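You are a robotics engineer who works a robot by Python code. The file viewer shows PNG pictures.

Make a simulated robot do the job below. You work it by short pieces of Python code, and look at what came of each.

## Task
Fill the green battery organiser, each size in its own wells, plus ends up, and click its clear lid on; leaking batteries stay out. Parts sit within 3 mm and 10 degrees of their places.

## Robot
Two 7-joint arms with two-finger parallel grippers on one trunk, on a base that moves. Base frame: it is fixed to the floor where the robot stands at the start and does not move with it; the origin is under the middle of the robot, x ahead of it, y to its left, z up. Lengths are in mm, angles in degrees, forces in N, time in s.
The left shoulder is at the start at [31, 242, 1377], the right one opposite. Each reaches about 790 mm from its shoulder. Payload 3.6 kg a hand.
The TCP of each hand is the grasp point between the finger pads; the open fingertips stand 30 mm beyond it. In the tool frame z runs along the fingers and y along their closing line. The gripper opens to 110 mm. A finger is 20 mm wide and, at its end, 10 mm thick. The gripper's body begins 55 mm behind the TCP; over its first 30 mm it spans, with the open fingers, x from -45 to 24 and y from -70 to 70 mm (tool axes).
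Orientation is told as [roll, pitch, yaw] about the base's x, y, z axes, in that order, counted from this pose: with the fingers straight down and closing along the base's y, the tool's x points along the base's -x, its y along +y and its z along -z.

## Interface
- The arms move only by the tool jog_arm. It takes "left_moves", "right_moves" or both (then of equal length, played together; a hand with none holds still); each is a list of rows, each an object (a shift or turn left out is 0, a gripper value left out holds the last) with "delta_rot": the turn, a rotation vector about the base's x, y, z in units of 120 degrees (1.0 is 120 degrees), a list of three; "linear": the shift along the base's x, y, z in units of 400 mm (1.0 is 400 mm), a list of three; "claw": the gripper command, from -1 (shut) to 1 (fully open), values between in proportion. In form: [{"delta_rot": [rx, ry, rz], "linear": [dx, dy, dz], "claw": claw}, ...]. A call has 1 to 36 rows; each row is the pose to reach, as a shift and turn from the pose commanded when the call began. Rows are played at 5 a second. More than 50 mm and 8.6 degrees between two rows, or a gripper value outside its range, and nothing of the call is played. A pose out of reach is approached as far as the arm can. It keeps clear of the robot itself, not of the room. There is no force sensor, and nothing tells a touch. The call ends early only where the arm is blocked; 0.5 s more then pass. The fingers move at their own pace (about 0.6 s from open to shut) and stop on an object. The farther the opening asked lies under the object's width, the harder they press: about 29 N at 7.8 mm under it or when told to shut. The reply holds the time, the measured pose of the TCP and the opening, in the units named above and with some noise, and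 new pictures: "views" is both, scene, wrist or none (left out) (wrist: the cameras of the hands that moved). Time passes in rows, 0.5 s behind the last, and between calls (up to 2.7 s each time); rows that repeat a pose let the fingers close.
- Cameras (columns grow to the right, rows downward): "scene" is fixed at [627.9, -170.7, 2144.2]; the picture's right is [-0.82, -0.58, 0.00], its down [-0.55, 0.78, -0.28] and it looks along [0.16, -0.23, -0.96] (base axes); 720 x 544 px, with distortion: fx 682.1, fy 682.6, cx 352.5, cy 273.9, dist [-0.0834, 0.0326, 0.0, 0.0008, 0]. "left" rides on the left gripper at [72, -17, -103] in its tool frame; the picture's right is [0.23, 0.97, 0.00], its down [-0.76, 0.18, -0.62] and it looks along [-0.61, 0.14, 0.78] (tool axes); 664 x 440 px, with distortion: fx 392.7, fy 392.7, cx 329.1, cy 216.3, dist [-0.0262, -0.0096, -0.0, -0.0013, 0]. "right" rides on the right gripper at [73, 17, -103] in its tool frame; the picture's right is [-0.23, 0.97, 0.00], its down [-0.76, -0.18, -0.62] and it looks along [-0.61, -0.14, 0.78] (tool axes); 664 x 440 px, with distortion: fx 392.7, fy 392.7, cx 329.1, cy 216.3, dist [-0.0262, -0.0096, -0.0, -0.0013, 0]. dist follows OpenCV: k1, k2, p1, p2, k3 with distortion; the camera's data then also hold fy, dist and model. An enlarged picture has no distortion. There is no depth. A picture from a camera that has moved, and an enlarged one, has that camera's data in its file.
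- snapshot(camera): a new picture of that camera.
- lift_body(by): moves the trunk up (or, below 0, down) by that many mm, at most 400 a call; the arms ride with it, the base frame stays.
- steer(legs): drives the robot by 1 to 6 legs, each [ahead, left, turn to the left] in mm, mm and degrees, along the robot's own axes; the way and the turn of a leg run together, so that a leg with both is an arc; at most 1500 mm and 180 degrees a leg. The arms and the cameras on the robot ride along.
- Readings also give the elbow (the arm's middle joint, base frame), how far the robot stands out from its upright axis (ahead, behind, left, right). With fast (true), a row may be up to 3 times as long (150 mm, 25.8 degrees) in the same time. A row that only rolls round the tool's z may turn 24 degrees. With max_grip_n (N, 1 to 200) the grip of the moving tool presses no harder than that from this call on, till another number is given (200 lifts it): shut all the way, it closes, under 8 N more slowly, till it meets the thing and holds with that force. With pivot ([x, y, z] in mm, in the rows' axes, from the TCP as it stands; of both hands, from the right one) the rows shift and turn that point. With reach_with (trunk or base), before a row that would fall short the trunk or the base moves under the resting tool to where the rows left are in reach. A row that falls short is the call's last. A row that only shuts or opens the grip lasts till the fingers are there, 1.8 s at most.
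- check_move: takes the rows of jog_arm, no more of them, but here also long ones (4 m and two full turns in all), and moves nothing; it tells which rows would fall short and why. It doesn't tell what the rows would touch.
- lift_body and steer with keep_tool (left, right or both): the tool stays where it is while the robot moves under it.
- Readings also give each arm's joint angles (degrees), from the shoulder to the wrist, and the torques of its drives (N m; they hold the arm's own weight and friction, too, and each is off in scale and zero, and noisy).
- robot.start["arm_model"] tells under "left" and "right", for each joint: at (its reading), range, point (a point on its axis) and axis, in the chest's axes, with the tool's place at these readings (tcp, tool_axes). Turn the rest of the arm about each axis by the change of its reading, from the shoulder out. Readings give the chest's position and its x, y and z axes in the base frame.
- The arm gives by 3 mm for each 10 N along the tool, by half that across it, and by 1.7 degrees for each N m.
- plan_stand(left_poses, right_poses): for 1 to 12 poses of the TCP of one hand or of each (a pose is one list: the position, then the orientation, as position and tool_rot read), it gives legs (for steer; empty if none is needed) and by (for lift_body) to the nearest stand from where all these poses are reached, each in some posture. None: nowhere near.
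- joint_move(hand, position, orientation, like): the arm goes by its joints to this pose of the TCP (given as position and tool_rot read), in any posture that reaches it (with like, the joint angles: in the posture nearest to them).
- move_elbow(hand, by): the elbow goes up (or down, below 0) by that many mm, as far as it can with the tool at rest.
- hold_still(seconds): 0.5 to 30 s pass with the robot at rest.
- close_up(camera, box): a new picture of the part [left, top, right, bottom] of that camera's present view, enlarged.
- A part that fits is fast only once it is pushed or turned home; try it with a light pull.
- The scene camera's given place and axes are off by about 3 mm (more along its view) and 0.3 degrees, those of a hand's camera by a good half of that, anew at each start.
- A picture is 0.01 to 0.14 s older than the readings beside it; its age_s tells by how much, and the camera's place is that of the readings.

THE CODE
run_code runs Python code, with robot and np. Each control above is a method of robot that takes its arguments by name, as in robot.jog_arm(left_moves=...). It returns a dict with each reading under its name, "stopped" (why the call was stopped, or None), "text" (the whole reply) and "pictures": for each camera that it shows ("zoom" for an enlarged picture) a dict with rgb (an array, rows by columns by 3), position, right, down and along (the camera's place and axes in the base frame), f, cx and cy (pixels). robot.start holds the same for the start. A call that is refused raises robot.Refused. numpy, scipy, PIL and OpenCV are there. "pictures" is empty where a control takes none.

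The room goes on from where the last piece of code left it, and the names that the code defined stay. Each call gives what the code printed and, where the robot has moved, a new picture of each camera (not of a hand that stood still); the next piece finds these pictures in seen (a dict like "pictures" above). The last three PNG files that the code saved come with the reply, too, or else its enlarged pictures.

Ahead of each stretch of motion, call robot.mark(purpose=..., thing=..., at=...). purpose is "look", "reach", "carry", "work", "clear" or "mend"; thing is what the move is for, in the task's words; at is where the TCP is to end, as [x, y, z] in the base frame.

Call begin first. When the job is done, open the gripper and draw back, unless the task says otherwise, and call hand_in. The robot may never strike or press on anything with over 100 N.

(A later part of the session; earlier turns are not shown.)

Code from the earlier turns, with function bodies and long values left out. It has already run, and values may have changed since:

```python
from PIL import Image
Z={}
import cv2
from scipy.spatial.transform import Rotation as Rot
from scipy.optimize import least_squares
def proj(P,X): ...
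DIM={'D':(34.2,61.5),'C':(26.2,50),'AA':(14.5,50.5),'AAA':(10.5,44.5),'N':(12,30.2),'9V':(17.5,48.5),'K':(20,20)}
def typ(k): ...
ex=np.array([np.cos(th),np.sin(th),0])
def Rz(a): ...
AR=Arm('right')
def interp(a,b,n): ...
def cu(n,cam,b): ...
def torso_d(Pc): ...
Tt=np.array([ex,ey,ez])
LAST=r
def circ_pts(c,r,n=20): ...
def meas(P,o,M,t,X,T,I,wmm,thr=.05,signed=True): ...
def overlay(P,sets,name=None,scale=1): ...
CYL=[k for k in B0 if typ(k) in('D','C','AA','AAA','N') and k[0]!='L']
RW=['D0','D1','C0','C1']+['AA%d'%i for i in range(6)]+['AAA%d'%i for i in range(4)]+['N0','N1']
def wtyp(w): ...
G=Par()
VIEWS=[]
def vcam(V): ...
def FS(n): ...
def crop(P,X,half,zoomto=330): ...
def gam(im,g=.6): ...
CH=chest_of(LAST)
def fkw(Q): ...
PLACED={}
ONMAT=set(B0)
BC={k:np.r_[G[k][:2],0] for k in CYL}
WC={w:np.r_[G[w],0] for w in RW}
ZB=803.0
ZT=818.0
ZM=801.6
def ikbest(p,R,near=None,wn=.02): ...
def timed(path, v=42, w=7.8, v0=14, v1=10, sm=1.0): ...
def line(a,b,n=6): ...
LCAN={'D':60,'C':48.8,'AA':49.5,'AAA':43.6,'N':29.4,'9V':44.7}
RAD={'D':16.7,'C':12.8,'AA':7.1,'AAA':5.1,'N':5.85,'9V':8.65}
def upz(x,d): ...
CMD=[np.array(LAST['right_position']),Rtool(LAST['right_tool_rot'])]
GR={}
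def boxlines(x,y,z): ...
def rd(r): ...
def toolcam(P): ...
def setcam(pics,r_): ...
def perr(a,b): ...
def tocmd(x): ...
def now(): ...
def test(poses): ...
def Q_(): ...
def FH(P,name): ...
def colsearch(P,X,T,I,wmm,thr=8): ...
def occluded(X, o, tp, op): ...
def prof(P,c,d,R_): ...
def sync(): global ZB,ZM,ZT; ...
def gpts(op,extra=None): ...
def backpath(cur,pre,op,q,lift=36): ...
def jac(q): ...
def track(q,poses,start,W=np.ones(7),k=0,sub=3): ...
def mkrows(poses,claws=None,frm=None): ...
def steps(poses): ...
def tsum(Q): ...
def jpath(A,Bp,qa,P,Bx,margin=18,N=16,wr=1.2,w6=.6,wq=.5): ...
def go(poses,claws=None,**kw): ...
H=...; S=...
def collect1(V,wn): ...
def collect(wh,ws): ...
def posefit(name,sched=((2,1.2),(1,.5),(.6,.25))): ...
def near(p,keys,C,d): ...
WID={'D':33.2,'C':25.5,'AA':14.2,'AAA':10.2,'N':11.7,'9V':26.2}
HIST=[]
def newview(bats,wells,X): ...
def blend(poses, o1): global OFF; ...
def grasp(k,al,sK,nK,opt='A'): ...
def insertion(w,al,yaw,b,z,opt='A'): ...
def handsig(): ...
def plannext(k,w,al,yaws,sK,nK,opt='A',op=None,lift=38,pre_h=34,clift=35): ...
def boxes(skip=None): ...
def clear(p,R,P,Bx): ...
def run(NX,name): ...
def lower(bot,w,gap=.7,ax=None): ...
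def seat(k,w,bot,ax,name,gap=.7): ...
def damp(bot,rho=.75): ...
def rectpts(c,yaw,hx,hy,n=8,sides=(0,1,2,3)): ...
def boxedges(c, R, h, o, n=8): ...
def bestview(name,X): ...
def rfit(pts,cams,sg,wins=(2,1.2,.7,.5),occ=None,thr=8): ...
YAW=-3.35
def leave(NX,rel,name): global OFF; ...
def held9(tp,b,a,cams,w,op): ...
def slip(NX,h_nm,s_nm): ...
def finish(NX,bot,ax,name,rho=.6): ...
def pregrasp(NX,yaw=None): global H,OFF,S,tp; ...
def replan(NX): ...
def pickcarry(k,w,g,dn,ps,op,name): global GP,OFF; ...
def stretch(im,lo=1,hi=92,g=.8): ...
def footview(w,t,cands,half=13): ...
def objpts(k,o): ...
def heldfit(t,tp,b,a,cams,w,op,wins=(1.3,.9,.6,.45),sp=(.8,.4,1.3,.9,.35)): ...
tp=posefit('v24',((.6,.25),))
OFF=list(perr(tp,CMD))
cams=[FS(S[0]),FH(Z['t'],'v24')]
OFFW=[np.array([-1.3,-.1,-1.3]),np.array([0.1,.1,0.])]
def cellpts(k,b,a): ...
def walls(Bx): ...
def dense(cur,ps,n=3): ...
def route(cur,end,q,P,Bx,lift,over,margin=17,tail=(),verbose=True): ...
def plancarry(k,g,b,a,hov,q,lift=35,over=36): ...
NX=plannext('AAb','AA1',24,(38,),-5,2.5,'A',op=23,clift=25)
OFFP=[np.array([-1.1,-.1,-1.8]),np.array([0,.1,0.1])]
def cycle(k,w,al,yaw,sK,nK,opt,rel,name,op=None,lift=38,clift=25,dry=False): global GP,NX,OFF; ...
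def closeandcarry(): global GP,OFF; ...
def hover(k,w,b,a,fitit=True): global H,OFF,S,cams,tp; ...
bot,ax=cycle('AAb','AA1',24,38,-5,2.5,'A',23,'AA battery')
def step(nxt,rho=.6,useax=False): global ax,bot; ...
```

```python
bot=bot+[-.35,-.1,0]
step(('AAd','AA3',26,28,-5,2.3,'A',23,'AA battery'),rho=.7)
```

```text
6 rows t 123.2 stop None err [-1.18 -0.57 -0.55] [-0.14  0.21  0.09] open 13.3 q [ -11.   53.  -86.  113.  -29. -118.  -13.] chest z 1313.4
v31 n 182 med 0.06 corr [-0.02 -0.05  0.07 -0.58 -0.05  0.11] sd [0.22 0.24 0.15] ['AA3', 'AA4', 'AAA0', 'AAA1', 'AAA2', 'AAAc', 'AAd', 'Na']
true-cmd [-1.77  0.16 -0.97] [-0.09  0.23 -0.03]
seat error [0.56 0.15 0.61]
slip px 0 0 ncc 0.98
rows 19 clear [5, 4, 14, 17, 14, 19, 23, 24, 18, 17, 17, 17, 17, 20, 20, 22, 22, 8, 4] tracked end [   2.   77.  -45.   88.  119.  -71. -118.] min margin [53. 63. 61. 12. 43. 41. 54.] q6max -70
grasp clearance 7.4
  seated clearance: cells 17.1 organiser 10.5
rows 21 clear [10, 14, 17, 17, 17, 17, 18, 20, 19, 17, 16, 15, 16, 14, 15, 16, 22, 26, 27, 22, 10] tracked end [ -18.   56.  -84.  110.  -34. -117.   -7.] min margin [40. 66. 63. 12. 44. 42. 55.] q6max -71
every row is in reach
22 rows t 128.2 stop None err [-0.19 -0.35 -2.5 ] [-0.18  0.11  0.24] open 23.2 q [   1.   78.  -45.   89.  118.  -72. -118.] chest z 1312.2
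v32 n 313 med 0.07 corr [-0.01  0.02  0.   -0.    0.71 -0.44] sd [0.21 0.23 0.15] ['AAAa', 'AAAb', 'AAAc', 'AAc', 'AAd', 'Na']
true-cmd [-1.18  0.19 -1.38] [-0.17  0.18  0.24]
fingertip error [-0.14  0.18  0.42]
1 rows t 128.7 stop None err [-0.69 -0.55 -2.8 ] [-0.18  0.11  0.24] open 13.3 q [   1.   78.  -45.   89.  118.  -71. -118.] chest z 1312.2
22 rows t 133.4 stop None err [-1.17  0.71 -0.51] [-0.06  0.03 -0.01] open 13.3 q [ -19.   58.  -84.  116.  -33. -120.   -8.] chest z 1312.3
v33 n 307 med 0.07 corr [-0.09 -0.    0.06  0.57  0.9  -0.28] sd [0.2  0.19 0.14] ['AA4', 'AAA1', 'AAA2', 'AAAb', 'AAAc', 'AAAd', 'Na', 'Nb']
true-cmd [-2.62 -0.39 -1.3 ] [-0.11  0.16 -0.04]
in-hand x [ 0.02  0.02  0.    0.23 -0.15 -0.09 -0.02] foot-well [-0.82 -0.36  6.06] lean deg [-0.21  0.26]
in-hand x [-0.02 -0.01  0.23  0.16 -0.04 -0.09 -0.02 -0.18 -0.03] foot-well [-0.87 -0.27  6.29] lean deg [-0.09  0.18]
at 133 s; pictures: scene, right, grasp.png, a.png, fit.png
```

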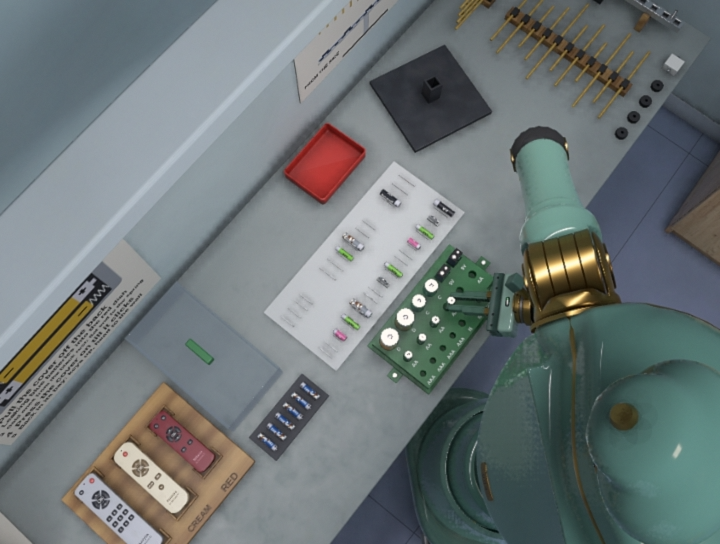

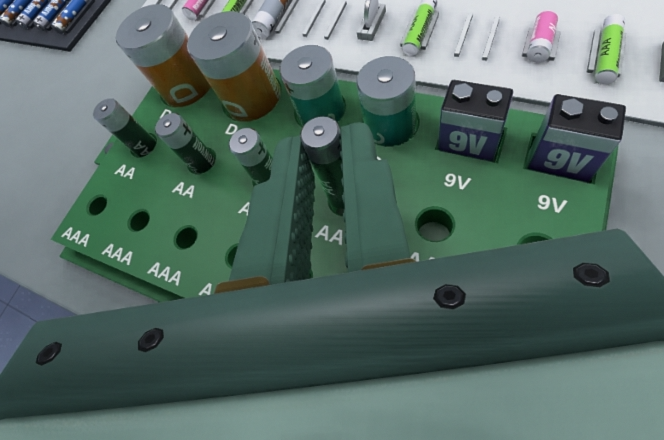

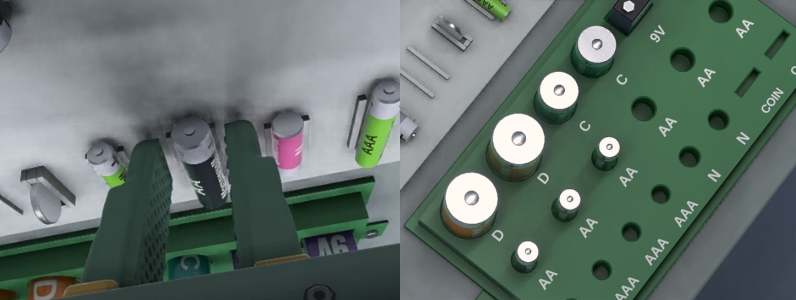

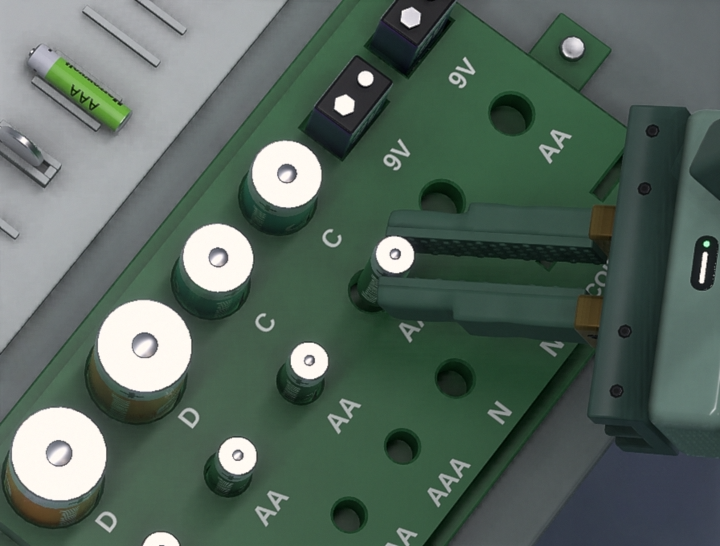

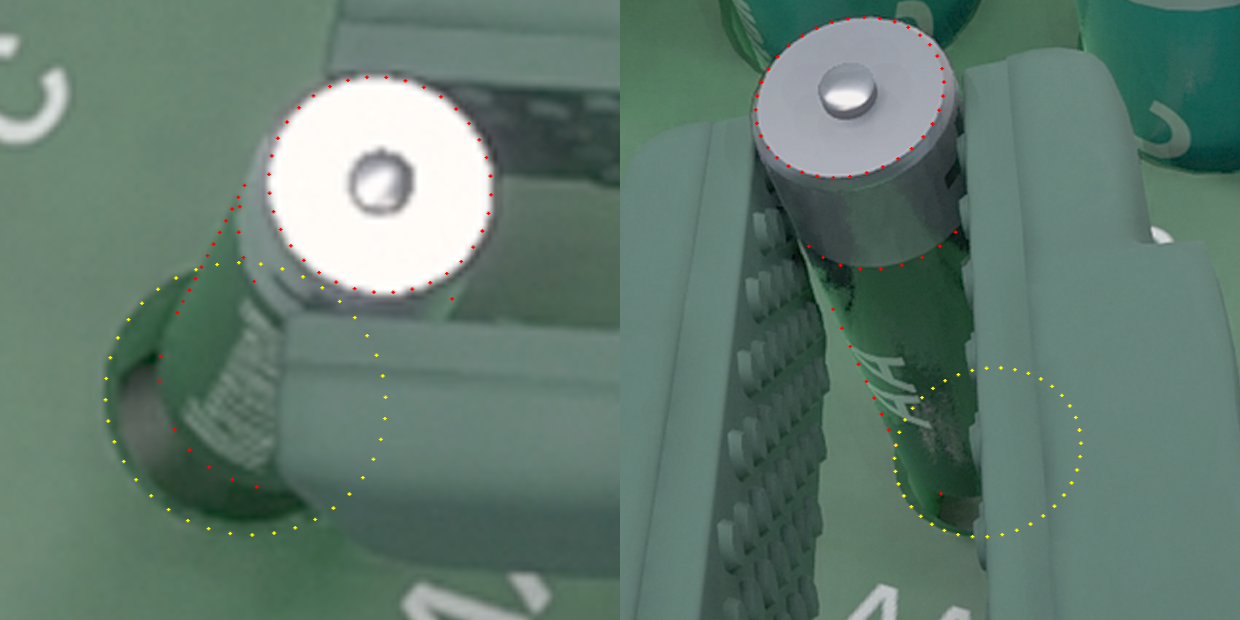

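```python
OFFW=[np.array([-1.6,-.1,-1.4]),np.array([0.,.1,0.])]
ok=finish(NX,bot,None,NX['name'],.65);print(ok)
if ok:
    for y in(45,70): cycle('AAa','AA4',48,y,-7,3,'B',23,'AA battery',dry=True)
    cycle('AAc','AA4',26,20,-5,2.3,'A',23,'AA battery',dry=True)
```

```text
6 rows t 134.9 stop None err [-0.28 -1.26 -2.12] [-0.1   0.01 -0.1 ] open 13.3 q [ -18.   56.  -84.  110.  -33. -117.   -7.] chest z 1312.4
v34 n 219 med 0.05 corr [-0.09 -0.11  0.02 -0.57  0.16 -0.23] sd [0.21 0.21 0.13] ['AA4', 'AA5', 'AAA1', 'AAA2', 'AAA3', 'AAAb', 'AAAc', 'Na']
true-cmd [-1.64 -0.38 -2.03] [-0.1   0.15 -0.06]
seat error [ 0.99  0.   -0.72]
slip px 0 0 ncc 0.96
True
rows 11 clear [5, 4, 14, 17, 16, 19, 17, 26, 22, 8, 4] tracked end [ -9.  81. -71. 105.  -9. -74.  -3.] min margin [ 46.  60.  63.  21. 131.  44. 163.] q6max -74
grasp clearance 18.6
  seated clearance: cells 21.5 organiser 13.1
rows 24 clear [10, 23, 28, 23, 17, 15, 19, 18, 17, 20, 17, 17, 17, 19, 16, 15, 17, 16, 16, 15, 16, 21, 22, 10] tracked end [-30.  76. -74. 121. -46. -80. 155.] min margin [ 32.  62.  72.  13. 118.  62.  16.] q6max -76
every row is in reach
NOT RUN
rows 11 clear [5, 4, 14, 17, 16, 19, 17, 26, 22, 8, 4] tracked end [ -9.  81. -71. 105.  -9. -74.  -3.] min margin [ 46.  60.  63.  21. 131.  44. 163.] q6max -74
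grasp clearance 18.6
  seated clearance: cells 19.4 organiser 13.1
rows 23 clear [10, 23, 29, 28, 23, 17, 15, 17, 17, 15, 17, 20, 19, 19, 20, 14, 15, 16, 17, 18, 23, 22, 10] tracked end [-24.  84. -79. 116. -69. -63. 151.] min margin [40. 54. 66. 17. 95. 82. 21.] q6max -63
every row is in reach
NOT RUN
rows 21 clear [5, 4, 13, 17, 16, 17, 25, 25, 24, 24, 18, 18, 20, 25, 26, 23, 23, 21, 20, 8, 4] tracked end [  -6.   87.  -59.   78.  139.  -57. -153.] min margin [43. 49. 63. 15. 21. 38. 19.] q6max -43
grasp clearance 8.2
  seated clearance: cells 16.1 organiser 10.5
rows 22 clear [10, 14, 16, 19, 17, 16, 15, 16, 16, 16, 18, 18, 20, 23, 17, 16, 17, 17, 20, 25, 22, 10] tracked end [ -24.   55.  -79.  108.  -28. -123.    2.] min margin [36. 56. 68. 13. 23. 35. 19.] q6max -56
every row is in reach
NOT RUN
at 135 s; pictures: scene, right, a.png, seat.png
```

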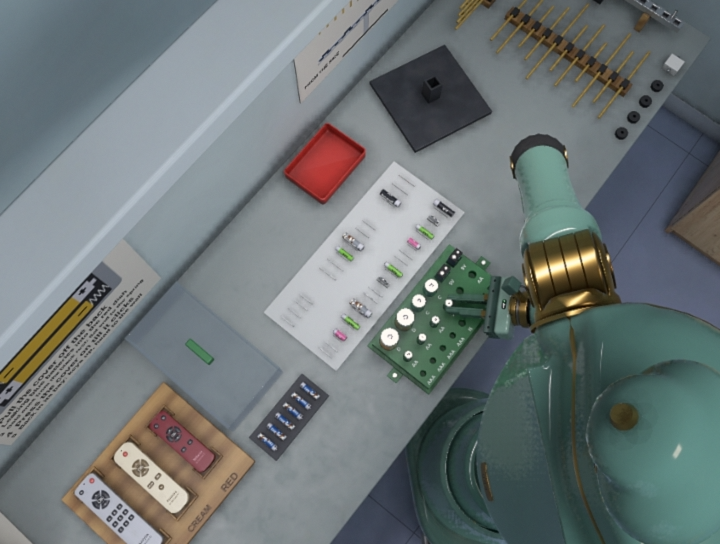

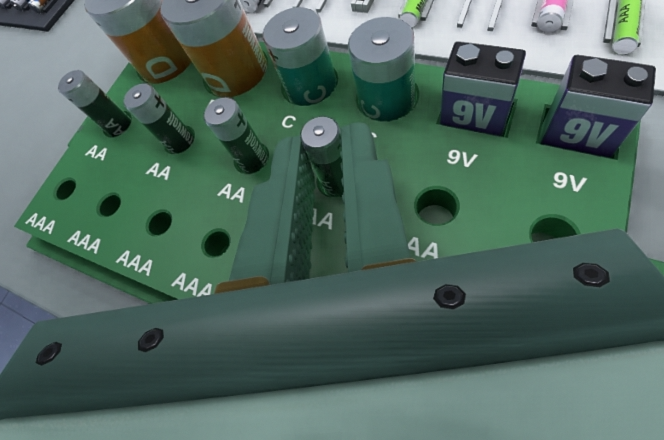

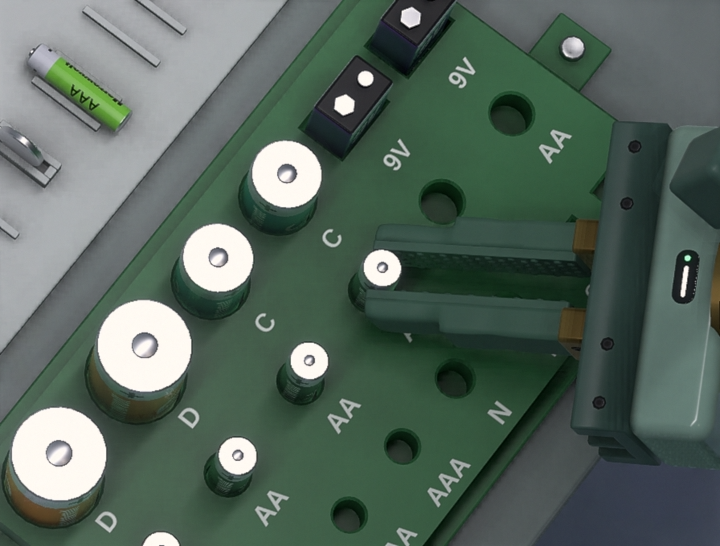

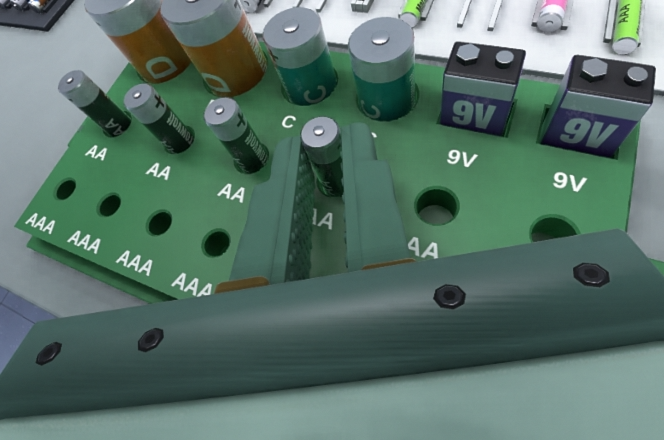

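```python
bot,ax=cycle('AAc','AA4',26,20,-5,2.3,'A',23,'AA battery')
```

```text
rows 21 clear [5, 4, 13, 17, 16, 17, 25, 25, 24, 24, 18, 18, 20, 25, 26, 23, 23, 21, 20, 8, 4] tracked end [  -6.   87.  -59.   78.  139.  -57. -153.] min margin [43. 49. 63. 15. 21. 38. 19.] q6max -43
grasp clearance 8.2
  seated clearance: cells 16.1 organiser 10.5
rows 22 clear [10, 14, 16, 19, 17, 16, 15, 16, 16, 16, 18, 18, 20, 23, 17, 16, 17, 17, 20, 25, 22, 10] tracked end [ -24.   55.  -79.  108.  -28. -123.    2.] min margin [36. 56. 68. 13. 23. 35. 19.] q6max -56
every row is in reach
24 rows t 140.3 stop None err [-1.02  0.58 -1.6 ] [-0.17  0.21  0.34] open 23.4 q [  -7.   87.  -58.   79.  139.  -56. -152.] chest z 1312.2
v35 n 186 med 0.12 corr [ 0.   -0.02 -0.02 -0.07  0.05 -0.09] sd [0.25 0.25 0.23] ['AAAb', 'AAa', 'AAc', 'Na']
true-cmd [-1.28  0.78 -1.15] [-0.12  0.16  0.35]
fingertip error [-0.26  0.78  0.66]
1 rows t 140.9 stop None err [-1.32  0.38 -1.9 ] [-0.08  0.21 -0.11] open 13.6 q [  -7.   87.  -58.   79.  139.  -56. -152.] chest z 1312.2
23 rows t 145.8 stop None err [-0.42  1.12 -1.71] [-0.06  0.29 -0.15] open 13.6 q [ -26.   58.  -78.  114.  -28. -125.    1.] chest z 1312.3
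v36 n 300 med 0.09 corr [-0.06 -0.    0.01  0.79  0.36 -0.55] sd [0.18 0.2  0.14] ['AA5', 'AAA2', 'AAA3', 'AAAb', 'AAAc', 'AAAd', 'N0', 'Na', 'Nb']
true-cmd [-1.7   0.32 -1.43] [-0.06  0.34 -0.17]
in-hand x [ 0.   -0.15 -0.53  0.13 -0.1  -0.12  0.01] foot-well [0.39 0.59 5.58] lean deg [0.09 0.12]
in-hand x [-0.01  0.   -0.81  0.14 -0.18 -0.12  0.   -0.15 -0.06] foot-well [0.47 0.4  5.31] lean deg [0.06 0.18]
at 146 s; pictures: scene, right, grasp.png, a.png, fit.png
```

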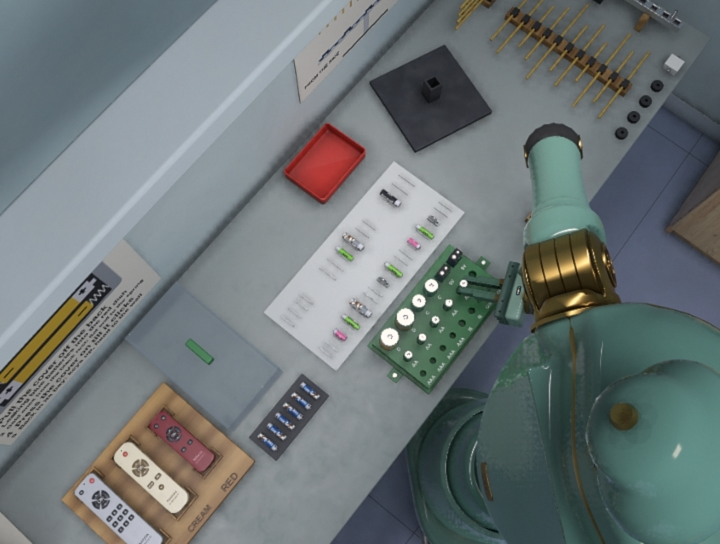

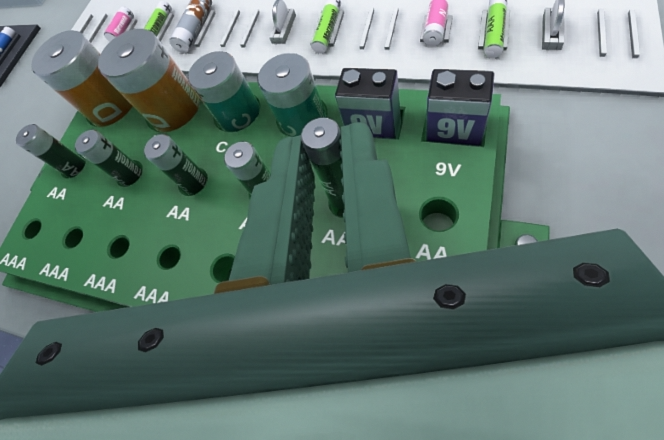

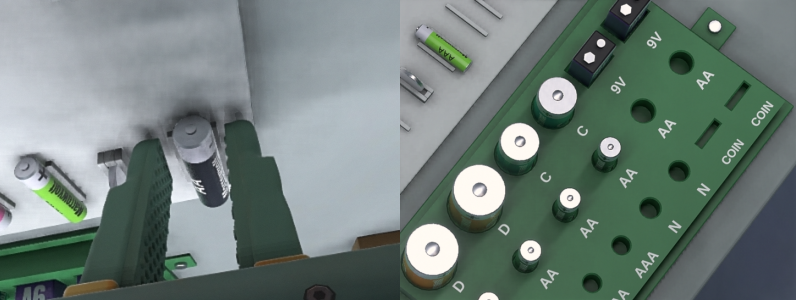

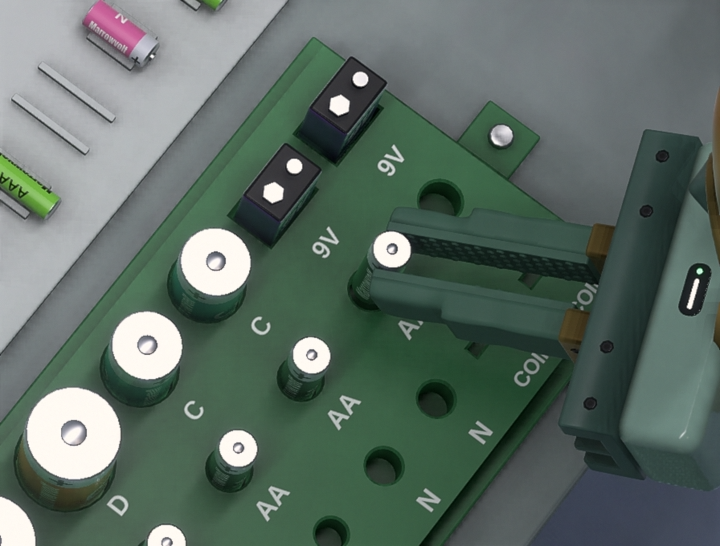

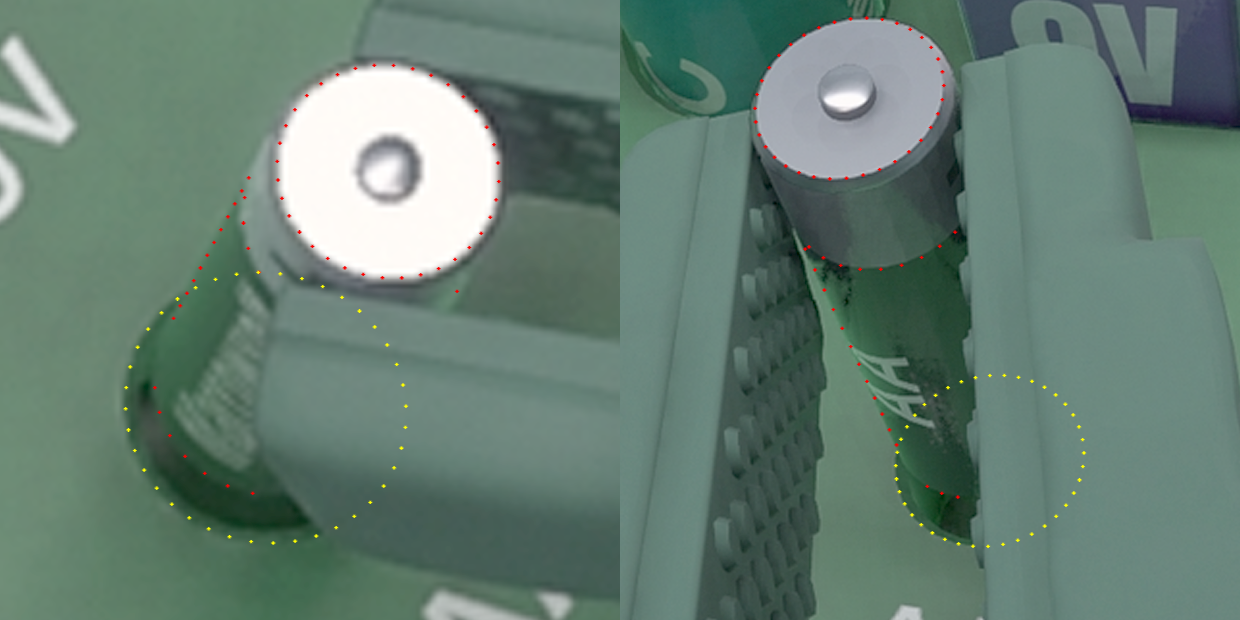

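```python
ok=finish(NX,bot,None,NX['name'],.65);print(ok)
ims=[]
for k,v in(('AAAb','v35'),('AAAc','v29'),('Na','v32')):
    t=typ(k);L=DIM[t][1]*.7;c=BC[k]+[0,0,ZM];X=c+ex*L/2+[0,0,2];P=bestview(v,X);Q=crop(P,X,13,440);Q['rgb']=gam(Q['rgb'],.8);sets=[]
    for s in(1,-1):
        Bx=boxlines((-L/2,L/2),(s*(RAD[t]),s*(RAD[t]+3)),(0,2));Bx=Bx[Bx[:,0]>L/2-.01][::2];sets.append((proj(Q,c+Bx@Rz(YAW).T),(255,0,0)))
    ims.append(overlay(Q,sets))
Image.fromarray(np.hstack(ims)).save('a.png')
if ok:
    for y in(45,60): cycle('AAAd','AAA0',22,y,-3.5,1.8,'A',21,'AAA battery',dry=True)
```

```text
6 rows t 147.3 stop None err [-1.31  0.28 -1.9 ] [-0.06  0.29 -0.15] open 13.6 q [ -25.   55.  -78.  109.  -29. -123.    1.] chest z 1312.3
v37 n 186 med 0.05 corr [-0.07  0.02 -0.01  0.37 -0.1  -0.66] sd [0.22 0.2  0.15] ['AA5', 'AAA2', 'AAA3', 'AAAb', 'AAAc', 'AAAd', 'N0']
true-cmd [-2.01 -0.3  -1.9 ] [-0.06  0.41 -0.19]
seat error [-0.3  -0.63 -0.48]
slip px 0 0 ncc 0.96
True
rows 17 clear [4, 3, 16, 16, 14, 15, 18, 22, 18, 19, 22, 26, 26, 25, 23, 9, 5] tracked end [ 19.  53. -41.  87. 103. -95. -87.] min margin [39. 76. 69. 12. 57. 38. 85.] q6max -95
grasp clearance 5.8
  seated clearance: cells 21.1 organiser 5.6
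rows 18 clear [9, 14, 21, 18, 16, 16, 17, 16, 16, 17, 18, 18, 17, 17, 21, 25, 21, 10] tracked end [  -3.   46.  -92.  108.  -42. -106.  -28.] min margin [63. 67. 54. 14. 59. 51. 87.] q6max -91
every row is in reach
NOT RUN
rows 17 clear [4, 3, 16, 16, 14, 15, 18, 22, 18, 19, 22, 26, 26, 25, 23, 9, 5] tracked end [ 19.  53. -41.  87. 103. -95. -87.] min margin [39. 76. 69. 12. 57. 38. 85.] q6max -95
grasp clearance 5.8
  seated clearance: cells 18.6 organiser 5.6
rows 20 clear [9, 13, 13, 21, 31, 38, 31, 21, 17, 19, 19, 18, 19, 16, 15, 21, 29, 32, 22, 10] tracked end [ -9.  53. -84. 109. -63. -82. -36.] min margin [54. 61. 62. 12. 59. 67. 87.] q6max -82
right hand would fall short: row 15, 16, 17, 18, 19, 20 (row 15: the arm would meet the robot's body; short by 8.0 mm and 3.0 degrees; another posture of the arm reaches the last pose; with reach_with the robot looks for a place from which the rows a
NOT RUN
at 147 s; pictures: scene, right, seat.png, a.png
```

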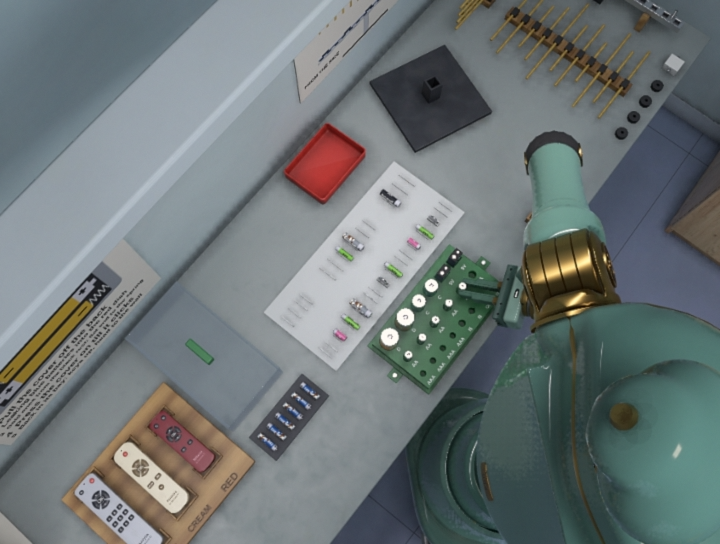

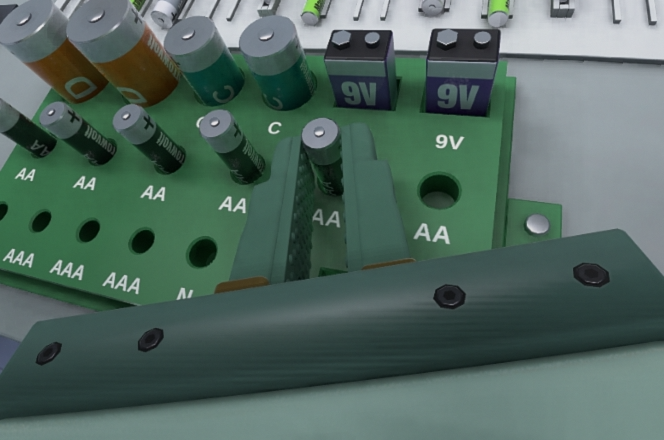

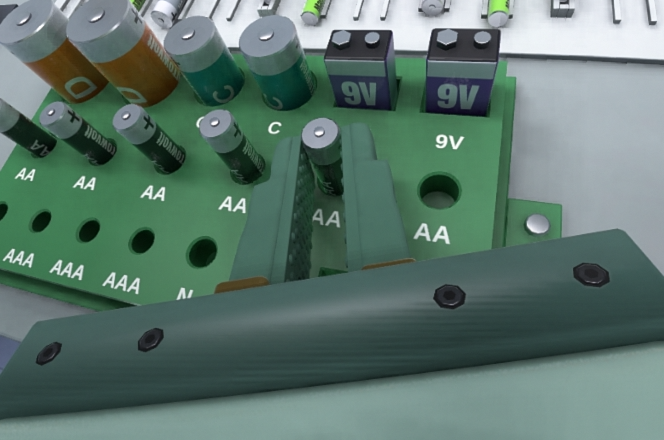

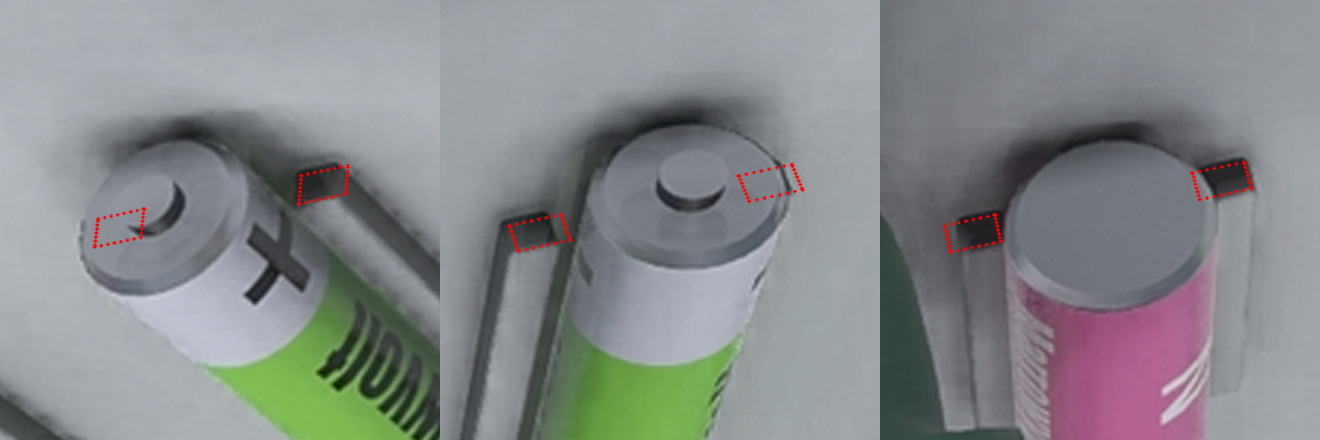

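```python
def wristd(ps): 
    W=np.array([CH[1].T@(p+R@AR.wl-CH[0]) for p,R in ps]);return W,torso_d(W)
g,b,a=grasp('AAAd',22,-3.5,1.8);q0=np.array([19,53,-41,87,103,-95,-87.])
for y in(45,60):
    hov=insertion('AAA0',22,y,b,ZT+6);ps,Qt=plancarry('AAAd',g,b,a,hov,q0,25);W,d=wristd(ps);print(np.c_[W,d][8:].round(0))
def jpath(A,Bp,qa,P,Bx,margin=18,N=16,wr=1.2,w6=.6,wq=.5):
    qb=ikbest(*Bp,qa);Q0=qa+(qb-qa)*np.linspace(0,1,N+1)[:,None]
    K=3;Bs=np.sin(np.pi*np.linspace(0,1,N+1)[:,None]*np.arange(1,K+1));dend=min(wristd([A,Bp])[1].min(),150)
    def res(x):
        Q=Q0+Bs@x.reshape(K,7);p,R,pts=fkw(Q);g=p+R[:,:,2]*25
        d=clear(p[1:-1],R[1:-1],P,Bx).min(1);mg=np.minimum(Q-AR.rng[:,0],AR.rng[:,1]-Q);td=torso_d((pts[1:-1,5]-CH[0])@CH[1])
        dr=np.degrees(np.linalg.norm(Rot.from_matrix(R[1:]@np.swapaxes(R[:-1],1,2)).as_rotvec(),axis=1))
        return np.r_[np.diff(Q,axis=0).ravel()*wq,np.diff(g,axis=0).ravel()*.4,dr*wr,np.maximum(0,margin-d)*3,np.maximum(0,16-mg[1:-1]).ravel()*1.2,np.maximum(0,Q[1:-1,5]+35)*.6,np.maximum(0,Q[1:-1,1]-72)*.6,np.maximum(0,-112-Q[1:-1,5])*w6,np.maximum(0,dend-td)]
    x=least_squares(res,np.zeros(K*7),max_nfev=25,x_scale=10).x
    t=np.linspace(0,1,41);Q=qa+(qb-qa)*t[:,None]+np.sin(np.pi*t[:,None]*np.arange(1,K+1))@x.reshape(K,7)
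    p,R,_=fkw(Q)
    p=p+(A[0]-p[0])*(1-t[:,None])+(Bp[0]-p[-1])*t[:,None]
    ra=Rot.from_matrix(A[1]@R[0].T).as_rotvec();rb=Rot.from_matrix(Bp[1]@R[-1].T).as_rotvec()
    R=Rot.from_rotvec(ra*(1-t[:,None])+rb*t[:,None]).as_matrix()@R
    return list(zip(p,R)),Q
for y in(45,55,65): cycle('AAAd','AAA0',22,y,-3.5,1.8,'A',21,'AAA battery',dry=True)
```

```text
seated clearance: cells 21.1 organiser 5.6
rows 18 clear [9, 14, 21, 18, 16, 16, 17, 16, 16, 17, 18, 18, 17, 17, 21, 25, 21, 10] tracked end [  -3.   46.  -93.  108.  -42. -106.  -28.] min margin [63. 67. 54. 14. 59. 51. 87.] q6max -90
[[ 192. -199. -255.   92.]
 [ 160. -178. -267.   55.]
 [ 125. -166. -279.   25.]
 [  91. -164. -293.    8.]
 [  57. -169. -306.    9.]
 [  27. -179. -320.   19.]
 [   1. -192. -331.   32.]
 [ -16. -202. -343.   42.]
 [ -17. -202. -359.   42.]
 [ -16. -202. -370.   42.]
 [ -16. -202. -374.   42.]]
  seated clearance: cells 18.6 organiser 5.6
rows 20 clear [9, 13, 13, 21, 31, 38, 31, 21, 17, 19, 19, 18, 19, 16, 15, 21, 29, 32, 22, 10] tracked end [ -9.  53. -85. 109. -62. -82. -36.] min margin [55. 61. 62. 12. 59. 68. 87.] q6max -82
[[ 142. -156. -261.   26.]
 [ 106. -143. -269.   -5.]
 [  76. -140. -277.  -19.]
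 [  51. -145. -286.  -15.]
 [  33. -159. -295.   -1.]
 [  19. -178. -304.   18.]
 [   9. -200. -314.   40.]
 [   0. -221. -324.   61.]
 [  -7. -240. -332.   80.]
 [ -13. -254. -342.   94.]
 [ -12. -255. -358.   95.]
 [ -12. -255. -370.   95.]
 [ -11. -255. -374.   95.]]
rows 17 clear [4, 3, 16, 16, 14, 14, 17, 21, 17, 17, 20, 24, 25, 24, 23, 9, 5] tracked end [ 19.  53. -40.  87. 103. -96. -87.] min margin [39. 76. 69. 12. 57. 38. 85.] q6max -96
grasp clearance 5.8
  seated clearance: cells 21.1 organiser 5.6
rows 18 clear [9, 13, 18, 21, 16, 15, 16, 17, 18, 19, 21, 22, 22, 17, 16, 21, 21, 10] tracked end [  -8.   45.  -86.  108.  -47. -101.  -32.] min margin [57. 68. 61. 13. 59. 57. 87.] q6max -89
every row is in reach
NOT RUN
rows 17 clear [4, 3, 16, 16, 14, 14, 17, 21, 17, 17, 20, 24, 25, 24, 23, 9, 5] tracked end [ 19.  53. -40.  87. 103. -96. -87.] min margin [39. 76. 69. 12. 57. 38. 85.] q6max -96
grasp clearance 5.8
  seated clearance: cells 19.3 organiser 5.6
rows 18 clear [10, 13, 21, 24, 20, 18, 17, 17, 19, 20, 17, 17, 16, 18, 15, 20, 22, 10] tracked end [-34.  44. -51. 109. -79. -64. -44.] min margin [27. 67. 96. 12. 59. 67. 87.] q6max -57
every row is in reach
NOT RUN
rows 17 clear [4, 3, 16, 16, 14, 14, 17, 21, 17, 17, 20, 24, 25, 24, 23, 9, 5] tracked end [ 19.  53. -40.  87. 103. -96. -87.] min margin [39. 76. 69. 12. 57. 38. 85.] q6max -96
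grasp clearance 5.8
  seated clearance: cells 18.2 organiser 5.6
rows 19 clear [9, 13, 19, 21, 20, 20, 21, 19, 17, 17, 17, 19, 17, 16, 17, 15, 21, 22, 10] tracked end [-26.  52. -61. 109. -80. -62. -40.] min margin [36. 75. 86. 14. 59. 67. 87.] q6max -58
every row is in reach
NOT RUN
at 147 s; pictures: scene
```

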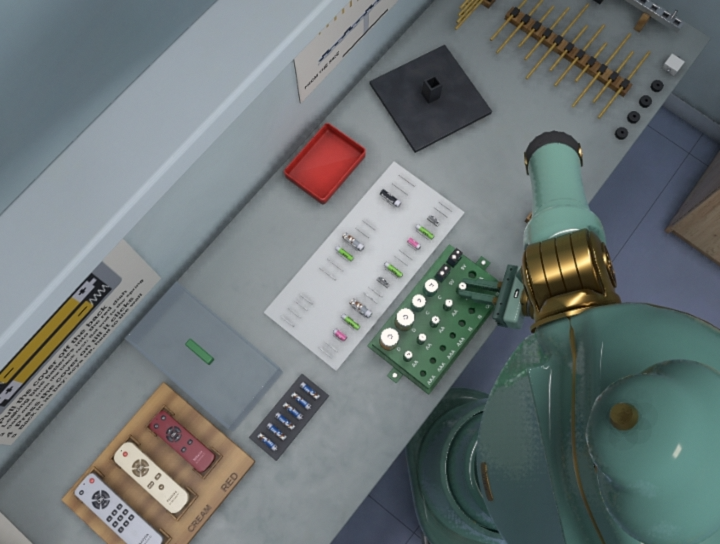

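```python
def closeandcarry():
    global OFF,GP
    k,g,op,t=NX['k'],NX['g'],NX['op'],typ(NX['k'])
    nm,H,S=newview(near(BC[k],[x for x in CYL if x in ONMAT],BC,170),[],WC[list(PLACED)[-1]]+[0,0,840]);GP=posefit(nm);HIST.append((nm,'grasp'+k,list(perr(GP,CMD))))
    K=np.array([10 if NX['opt']=='A' else -10,0,30.]);e=Tt@((GP[0]+GP[1]@K)-(g[0]+g[1]@K));print('fingertip error',e)
    Image.fromarray(np.hstack([GR[nm]['full']['rgb'][:300,130:530],cv2.resize(S[0]['rgb'],(396,300),interpolation=cv2.INTER_AREA)])).save('grasp.png')
    rows=[g];cl=[max(0,WID[t]-8.5)]
    if abs(e[1])>1.3 or e[2]>1.0 or NX['nK']+e[2]<1.0 or abs(e[0])>2:
        if np.abs(e).max()>4: print('LARGE ERROR');return None,None
        OFF=[OFF[0]+Tt.T@e,OFF[1]];rows=[g,g,g];cl=[op,op]+cl;print('corrected');e=e*.2
    r=go(rows,cl)
    if not -1.9<r['right_opening']-WID[t]<.8: print('ODD OPENING');return None,None
    NX['b']=NX['b']-g[1].T@(Tt.T@(e*[1,0,1]))
    msg=test(NX['ps']+[upz(NX['ps'][-1],-22)])
    if not msg.startswith('every'): print('HOLD',msg);return None,None
    robot.mark(purpose='carry',thing=NX['name']+' to its well',at=NX['ps'][-1][0].tolist())
    ONMAT.discard(k);go(blend(NX['ps'],OFFW))
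    return hover(k,NX['w'],NX['b'],NX['a'])
OFFP=[np.array([-1.1,0,-1.4]),np.array([0,.1,0.1])]
bot,ax=cycle('AAAd','AAA0',22,62,-3.5,1.8,'A',20,'AAA battery')
```

```text
rows 18 clear [3, 3, 14, 16, 14, 18, 17, 18, 22, 17, 18, 21, 24, 25, 24, 22, 9, 5] tracked end [ 18.  53. -38.  87. 103. -97. -87.] min margin [39. 76. 69. 13. 57. 38. 85.] q6max -97
grasp clearance 6.3
  seated clearance: cells 18.4 organiser 5.6
rows 18 clear [10, 13, 18, 18, 18, 16, 16, 17, 20, 20, 17, 16, 16, 20, 16, 21, 22, 10] tracked end [-24.  52. -64. 109. -76. -67. -40.] min margin [38. 75. 83. 13. 59. 66. 87.] q6max -63
every row is in reach
21 rows t 152.1 stop None err [-1.57 -0.   -1.62] [ 0.19  0.19 -0.12] open 20.3 q [ 18.  53. -38.  87. 103. -97. -87.] chest z 1313.5
v38 n 102 med 0.08 corr [ 0.04  0.08  0.01  0.21 -0.44 -0.98] sd [0.27 0.26 0.3 ] ['AAAc', 'AAAd', 'Nb']
true-cmd [-1.11 -0.81 -1.52] [0.06 0.19 0.  ]
fingertip error [-0.01 -0.77 -0.11]
1 rows t 152.7 stop None err [-1.27  0.2  -0.52] [ 0.19  0.19 -0.12] open 9.0 q [ 18.  53. -38.  87. 103. -97. -87.] chest z 1313.5
19 rows t 157.0 stop None err [-0.87 -1.36 -1.41] [-0.33  0.13 -0.12] open 9.0 q [-26.  54. -63. 114. -74. -67. -44.] chest z 1313.5
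v39 n 7 med 0.11 corr [-0.   -0.03 -0.01 -0.18 -0.02  0.1 ] sd [0.47 0.47 0.54] ['Nb']
true-cmd [-1.01 -1.22 -2.18] [-0.34  0.19 -0.09]
in-hand x [-1.08  0.29 -0.09  0.23  0.12 -0.12  0.03] foot-well [ 1.33 -0.58  4.97] lean deg [0.07 0.08]
in-hand x [-0.99  0.17 -0.51  0.25  0.02 -0.11  0.01 -0.19 -0.  ] foot-well [ 1.23 -0.62  4.55] lean deg [-0.02  0.11]
at 157 s; pictures: scene, right, grasp.png, a.png, fit.png
```

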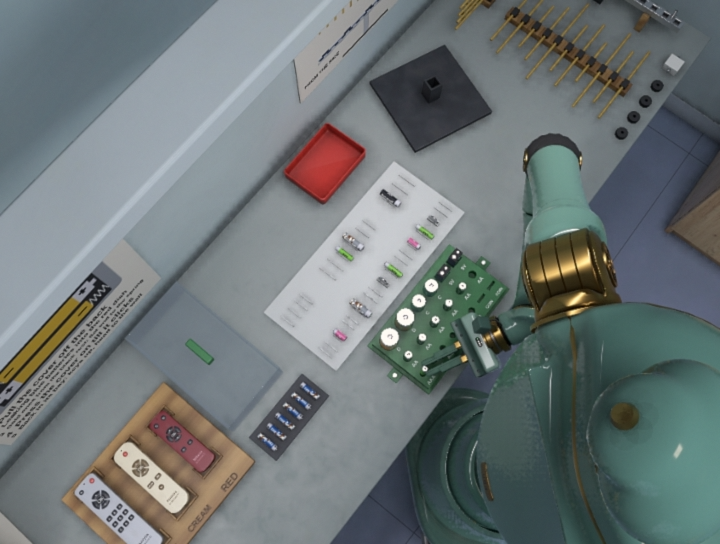

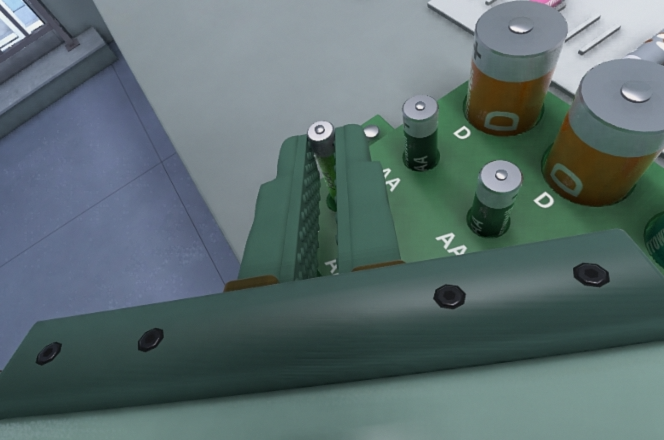

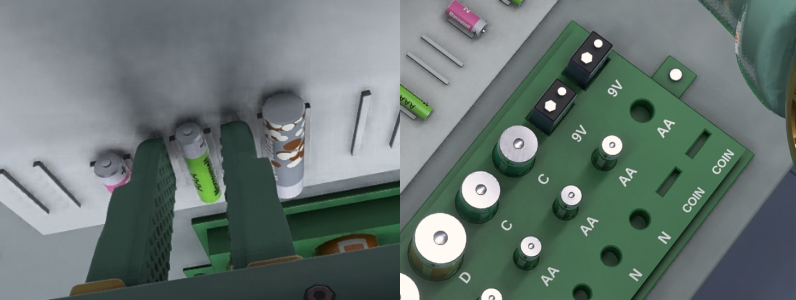

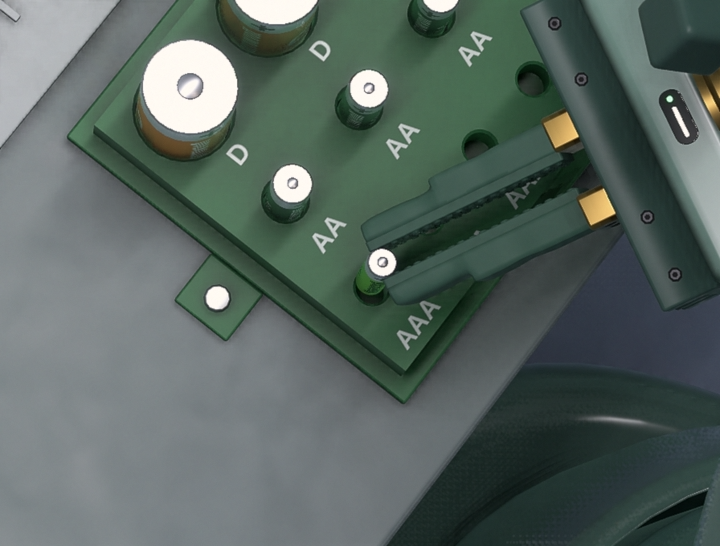

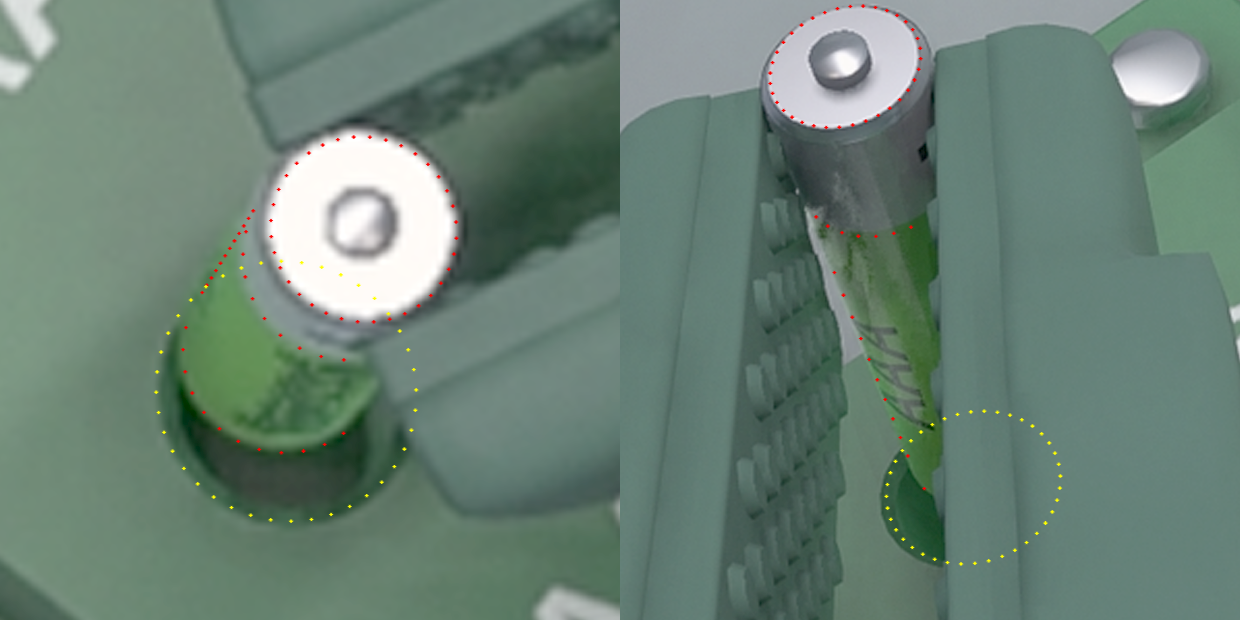

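```python
def blocked(X,o,placed):
    out=np.zeros(len(X),bool);d=o-X
    for w,k in placed.items():
        t=typ(k)
        if t=='K': continue
        r=(RAD[t] if t!='9V' else 15.5)+.35;tm=np.clip((ZB+LCAN[t]+1-X[:,2])/d[:,2],0,1)
        tt=np.clip(((WC[w][:2]-X[:,:2])*d[:,:2]).sum(1)/(d[:,:2]**2).sum(1),0,tm)
        out|=np.linalg.norm(X[:,:2]+d[:,:2]*tt[:,None]-WC[w][:2],axis=1)<r
    return out
_objpts=objpts;OUTER=set()
def objpts(k,o):
    if k in OUTER: return circ_pts(np.r_[G[k],G['ztop']+1.0],G['w'+wtyp(k)][0]+1.03,40)
    return _objpts(k,o)
def collect1(V,wn):
    O=[];o,M=vcam(V);rr=GR[V['name']]['r'] if V['name'] in GR else None
    for k in V['bats']+V['wells']:
        X,T,I=objpts(k,o)
        m=meas(V['P'],o,M,typ(k) if k in CYL else'well',X,T,I,wn*(1 if k in CYL else .7),.05 if k in CYL else .04)
        if m and rr is not None and V['hand']:
            ok=m[2]&~occluded(X,o,rd(rr),rr['right_opening']-1.5)&~blocked(X,o,V.get('placed',{}));m=(m[0],m[1],ok) if ok.sum()>4 else None
        if m: O.append((V,k,m))
    return O
_newview=newview
def withfilled(nm):
    OUTER.clear();OUTER.update(w for w in PLACED if w in RW)
    for V in VIEWS:
        if V['name']==nm:
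            V['placed']=dict(PLACED)
            if V['wells']: V['wells']=sorted(set(V['wells'])|OUTER)
def newview(bats,wells,X):
    o=_newview(bats,wells,X);withfilled(o[0]);return o
withfilled('v39');tp=posefit('v39',((1.2,.7),(.8,.4),(.6,.25)));OFF=list(perr(tp,CMD));cams=[FS(S[0]),FH(Z['t'],'v39')]
bot,ax=heldfit('AAA',tp,NX['b'],NX['a'],cams,'AAA0',9.0)
```

```text
v39 n 249 med 0.07 corr [-0.01 -0.01 -0.01 -0.04 -0.15  0.15] sd [0.27 0.28 0.29] ['AA0', 'AA1', 'D0', 'D1']
true-cmd [-0.79 -1.23 -2.21] [-0.35  0.19 -0.1 ]
in-hand x [-0.91  0.1  -0.45  0.27  0.05 -0.12  0.03 -0.2  -0.02] foot-well [ 1.34 -0.65  4.57] lean deg [-0.01  0.09]
at 157 s; pictures: fit.png
```

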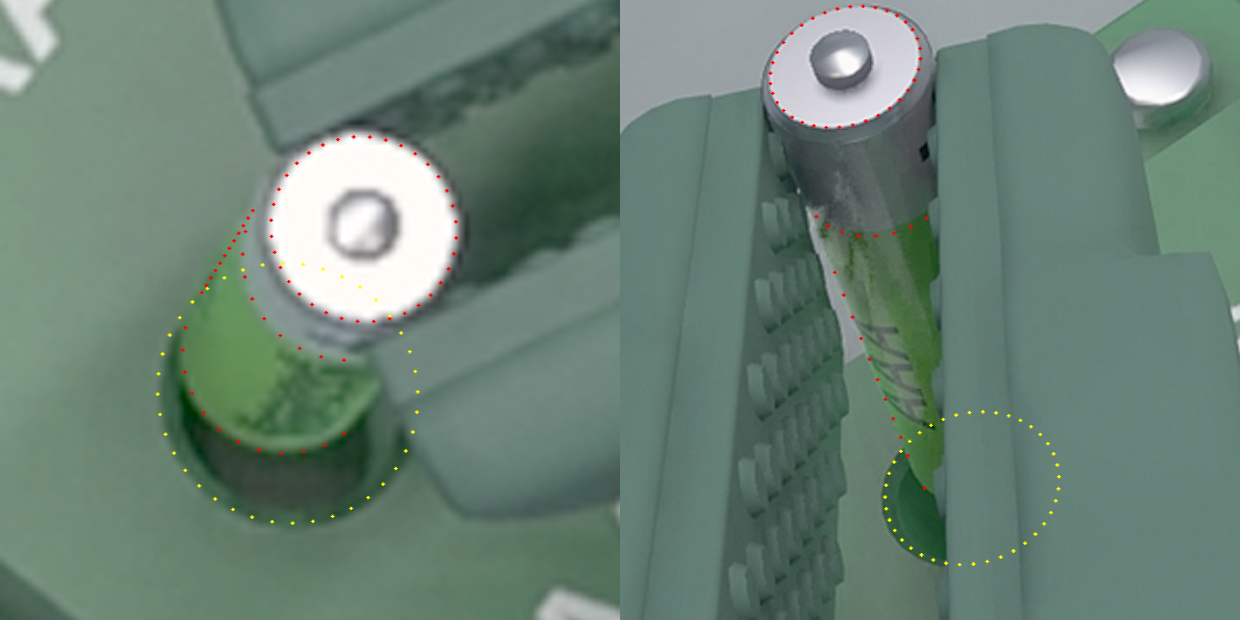

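```python
step(('AAAa','AAA1',22,55,-3.5,1.5,'A',19.5,'AAA battery'),rho=.65)
```

```text
6 rows t 158.6 stop None err [-0.71 -1.02 -1.84] [-0.33  0.13 -0.22] open 9.0 q [-25.  52. -63. 110. -75. -66. -42.] chest z 1313.5
v40 n 241 med 0.07 corr [ 0.03 -0.05 -0.01 -0.68 -0.52 -0.34] sd [0.25 0.26 0.28] ['AA0', 'AA1', 'D0', 'D1']
true-cmd [-1.39 -0.11 -1.14] [-0.28  0.16 -0.1 ]
seat error [-0.59  1.12  1.07]
slip px 0 0 ncc 0.98
rows 21 clear [5, 4, 15, 16, 18, 14, 14, 21, 31, 27, 21, 19, 20, 28, 30, 28, 27, 25, 22, 7, 4] tracked end [  13.   51.  -15.   65.  104. -110. -109.] min margin [37. 74. 84. 13. 55. 51. 63.] q6max -67
grasp clearance 3.8
  seated clearance: cells 17.5 organiser 5.6
rows 20 clear [8, 11, 19, 27, 27, 26, 23, 19, 17, 17, 18, 24, 33, 21, 14, 15, 20, 22, 21, 10] tracked end [-36.  48. -54. 108. -80. -69. -37.] min margin [24. 71. 93. 12. 58. 53. 66.] q6max -69
every row is in reach
24 rows t 164.1 stop None err [-0.15  0.22 -0.82] [0.02 0.4  0.25] open 20.0 q [  13.   50.  -14.   65.  103. -112. -108.] chest z 1313.5
v41 n 92 med 0.15 corr [ 0.01  0.06  0.03  0.15 -0.31 -0.38] sd [0.27 0.27 0.38] ['AAAa', 'AAAc', 'Na']
true-cmd [ 0.03 -0.24 -1.07] [-0.08  0.43  0.21]
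fingertip error [ 0.96 -0.23  0.34]
1 rows t 164.6 stop None err [ 0.25  0.52 -0.72] [0.02 0.4  0.25] open 8.7 q [  13.   50.  -14.   65.  103. -112. -108.] chest z 1313.5
21 rows t 169.1 stop None err [-2.3  -1.22  1.09] [-0.07  0.01 -0.23] open 8.7 q [-42.  48. -48. 114. -81. -66. -41.] chest z 1312.4
v42 n 382 med 0.06 corr [-0.04 -0.04  0.01 -0.31  0.05  0.89] sd [0.26 0.27 0.22] ['AA0', 'AA1', 'AA2', 'AAA2', 'C0', 'D0', 'D1']
true-cmd [-2.82 -0.46 -0.5 ] [-0.11  0.04 -0.21]
in-hand x [-0.41  0.12  0.01  0.47 -0.05 -0.14  0.03] foot-well [-0.36  0.19  5.92] lean deg [-0.39 -0.22]
in-hand x [-0.38  0.12 -0.16  0.51 -0.1  -0.13  0.03 -0.18 -0.03] foot-well [-0.33  0.17  5.75] lean deg [-0.45 -0.22]
at 169 s; pictures: scene, right, grasp.png, a.png, fit.png
```

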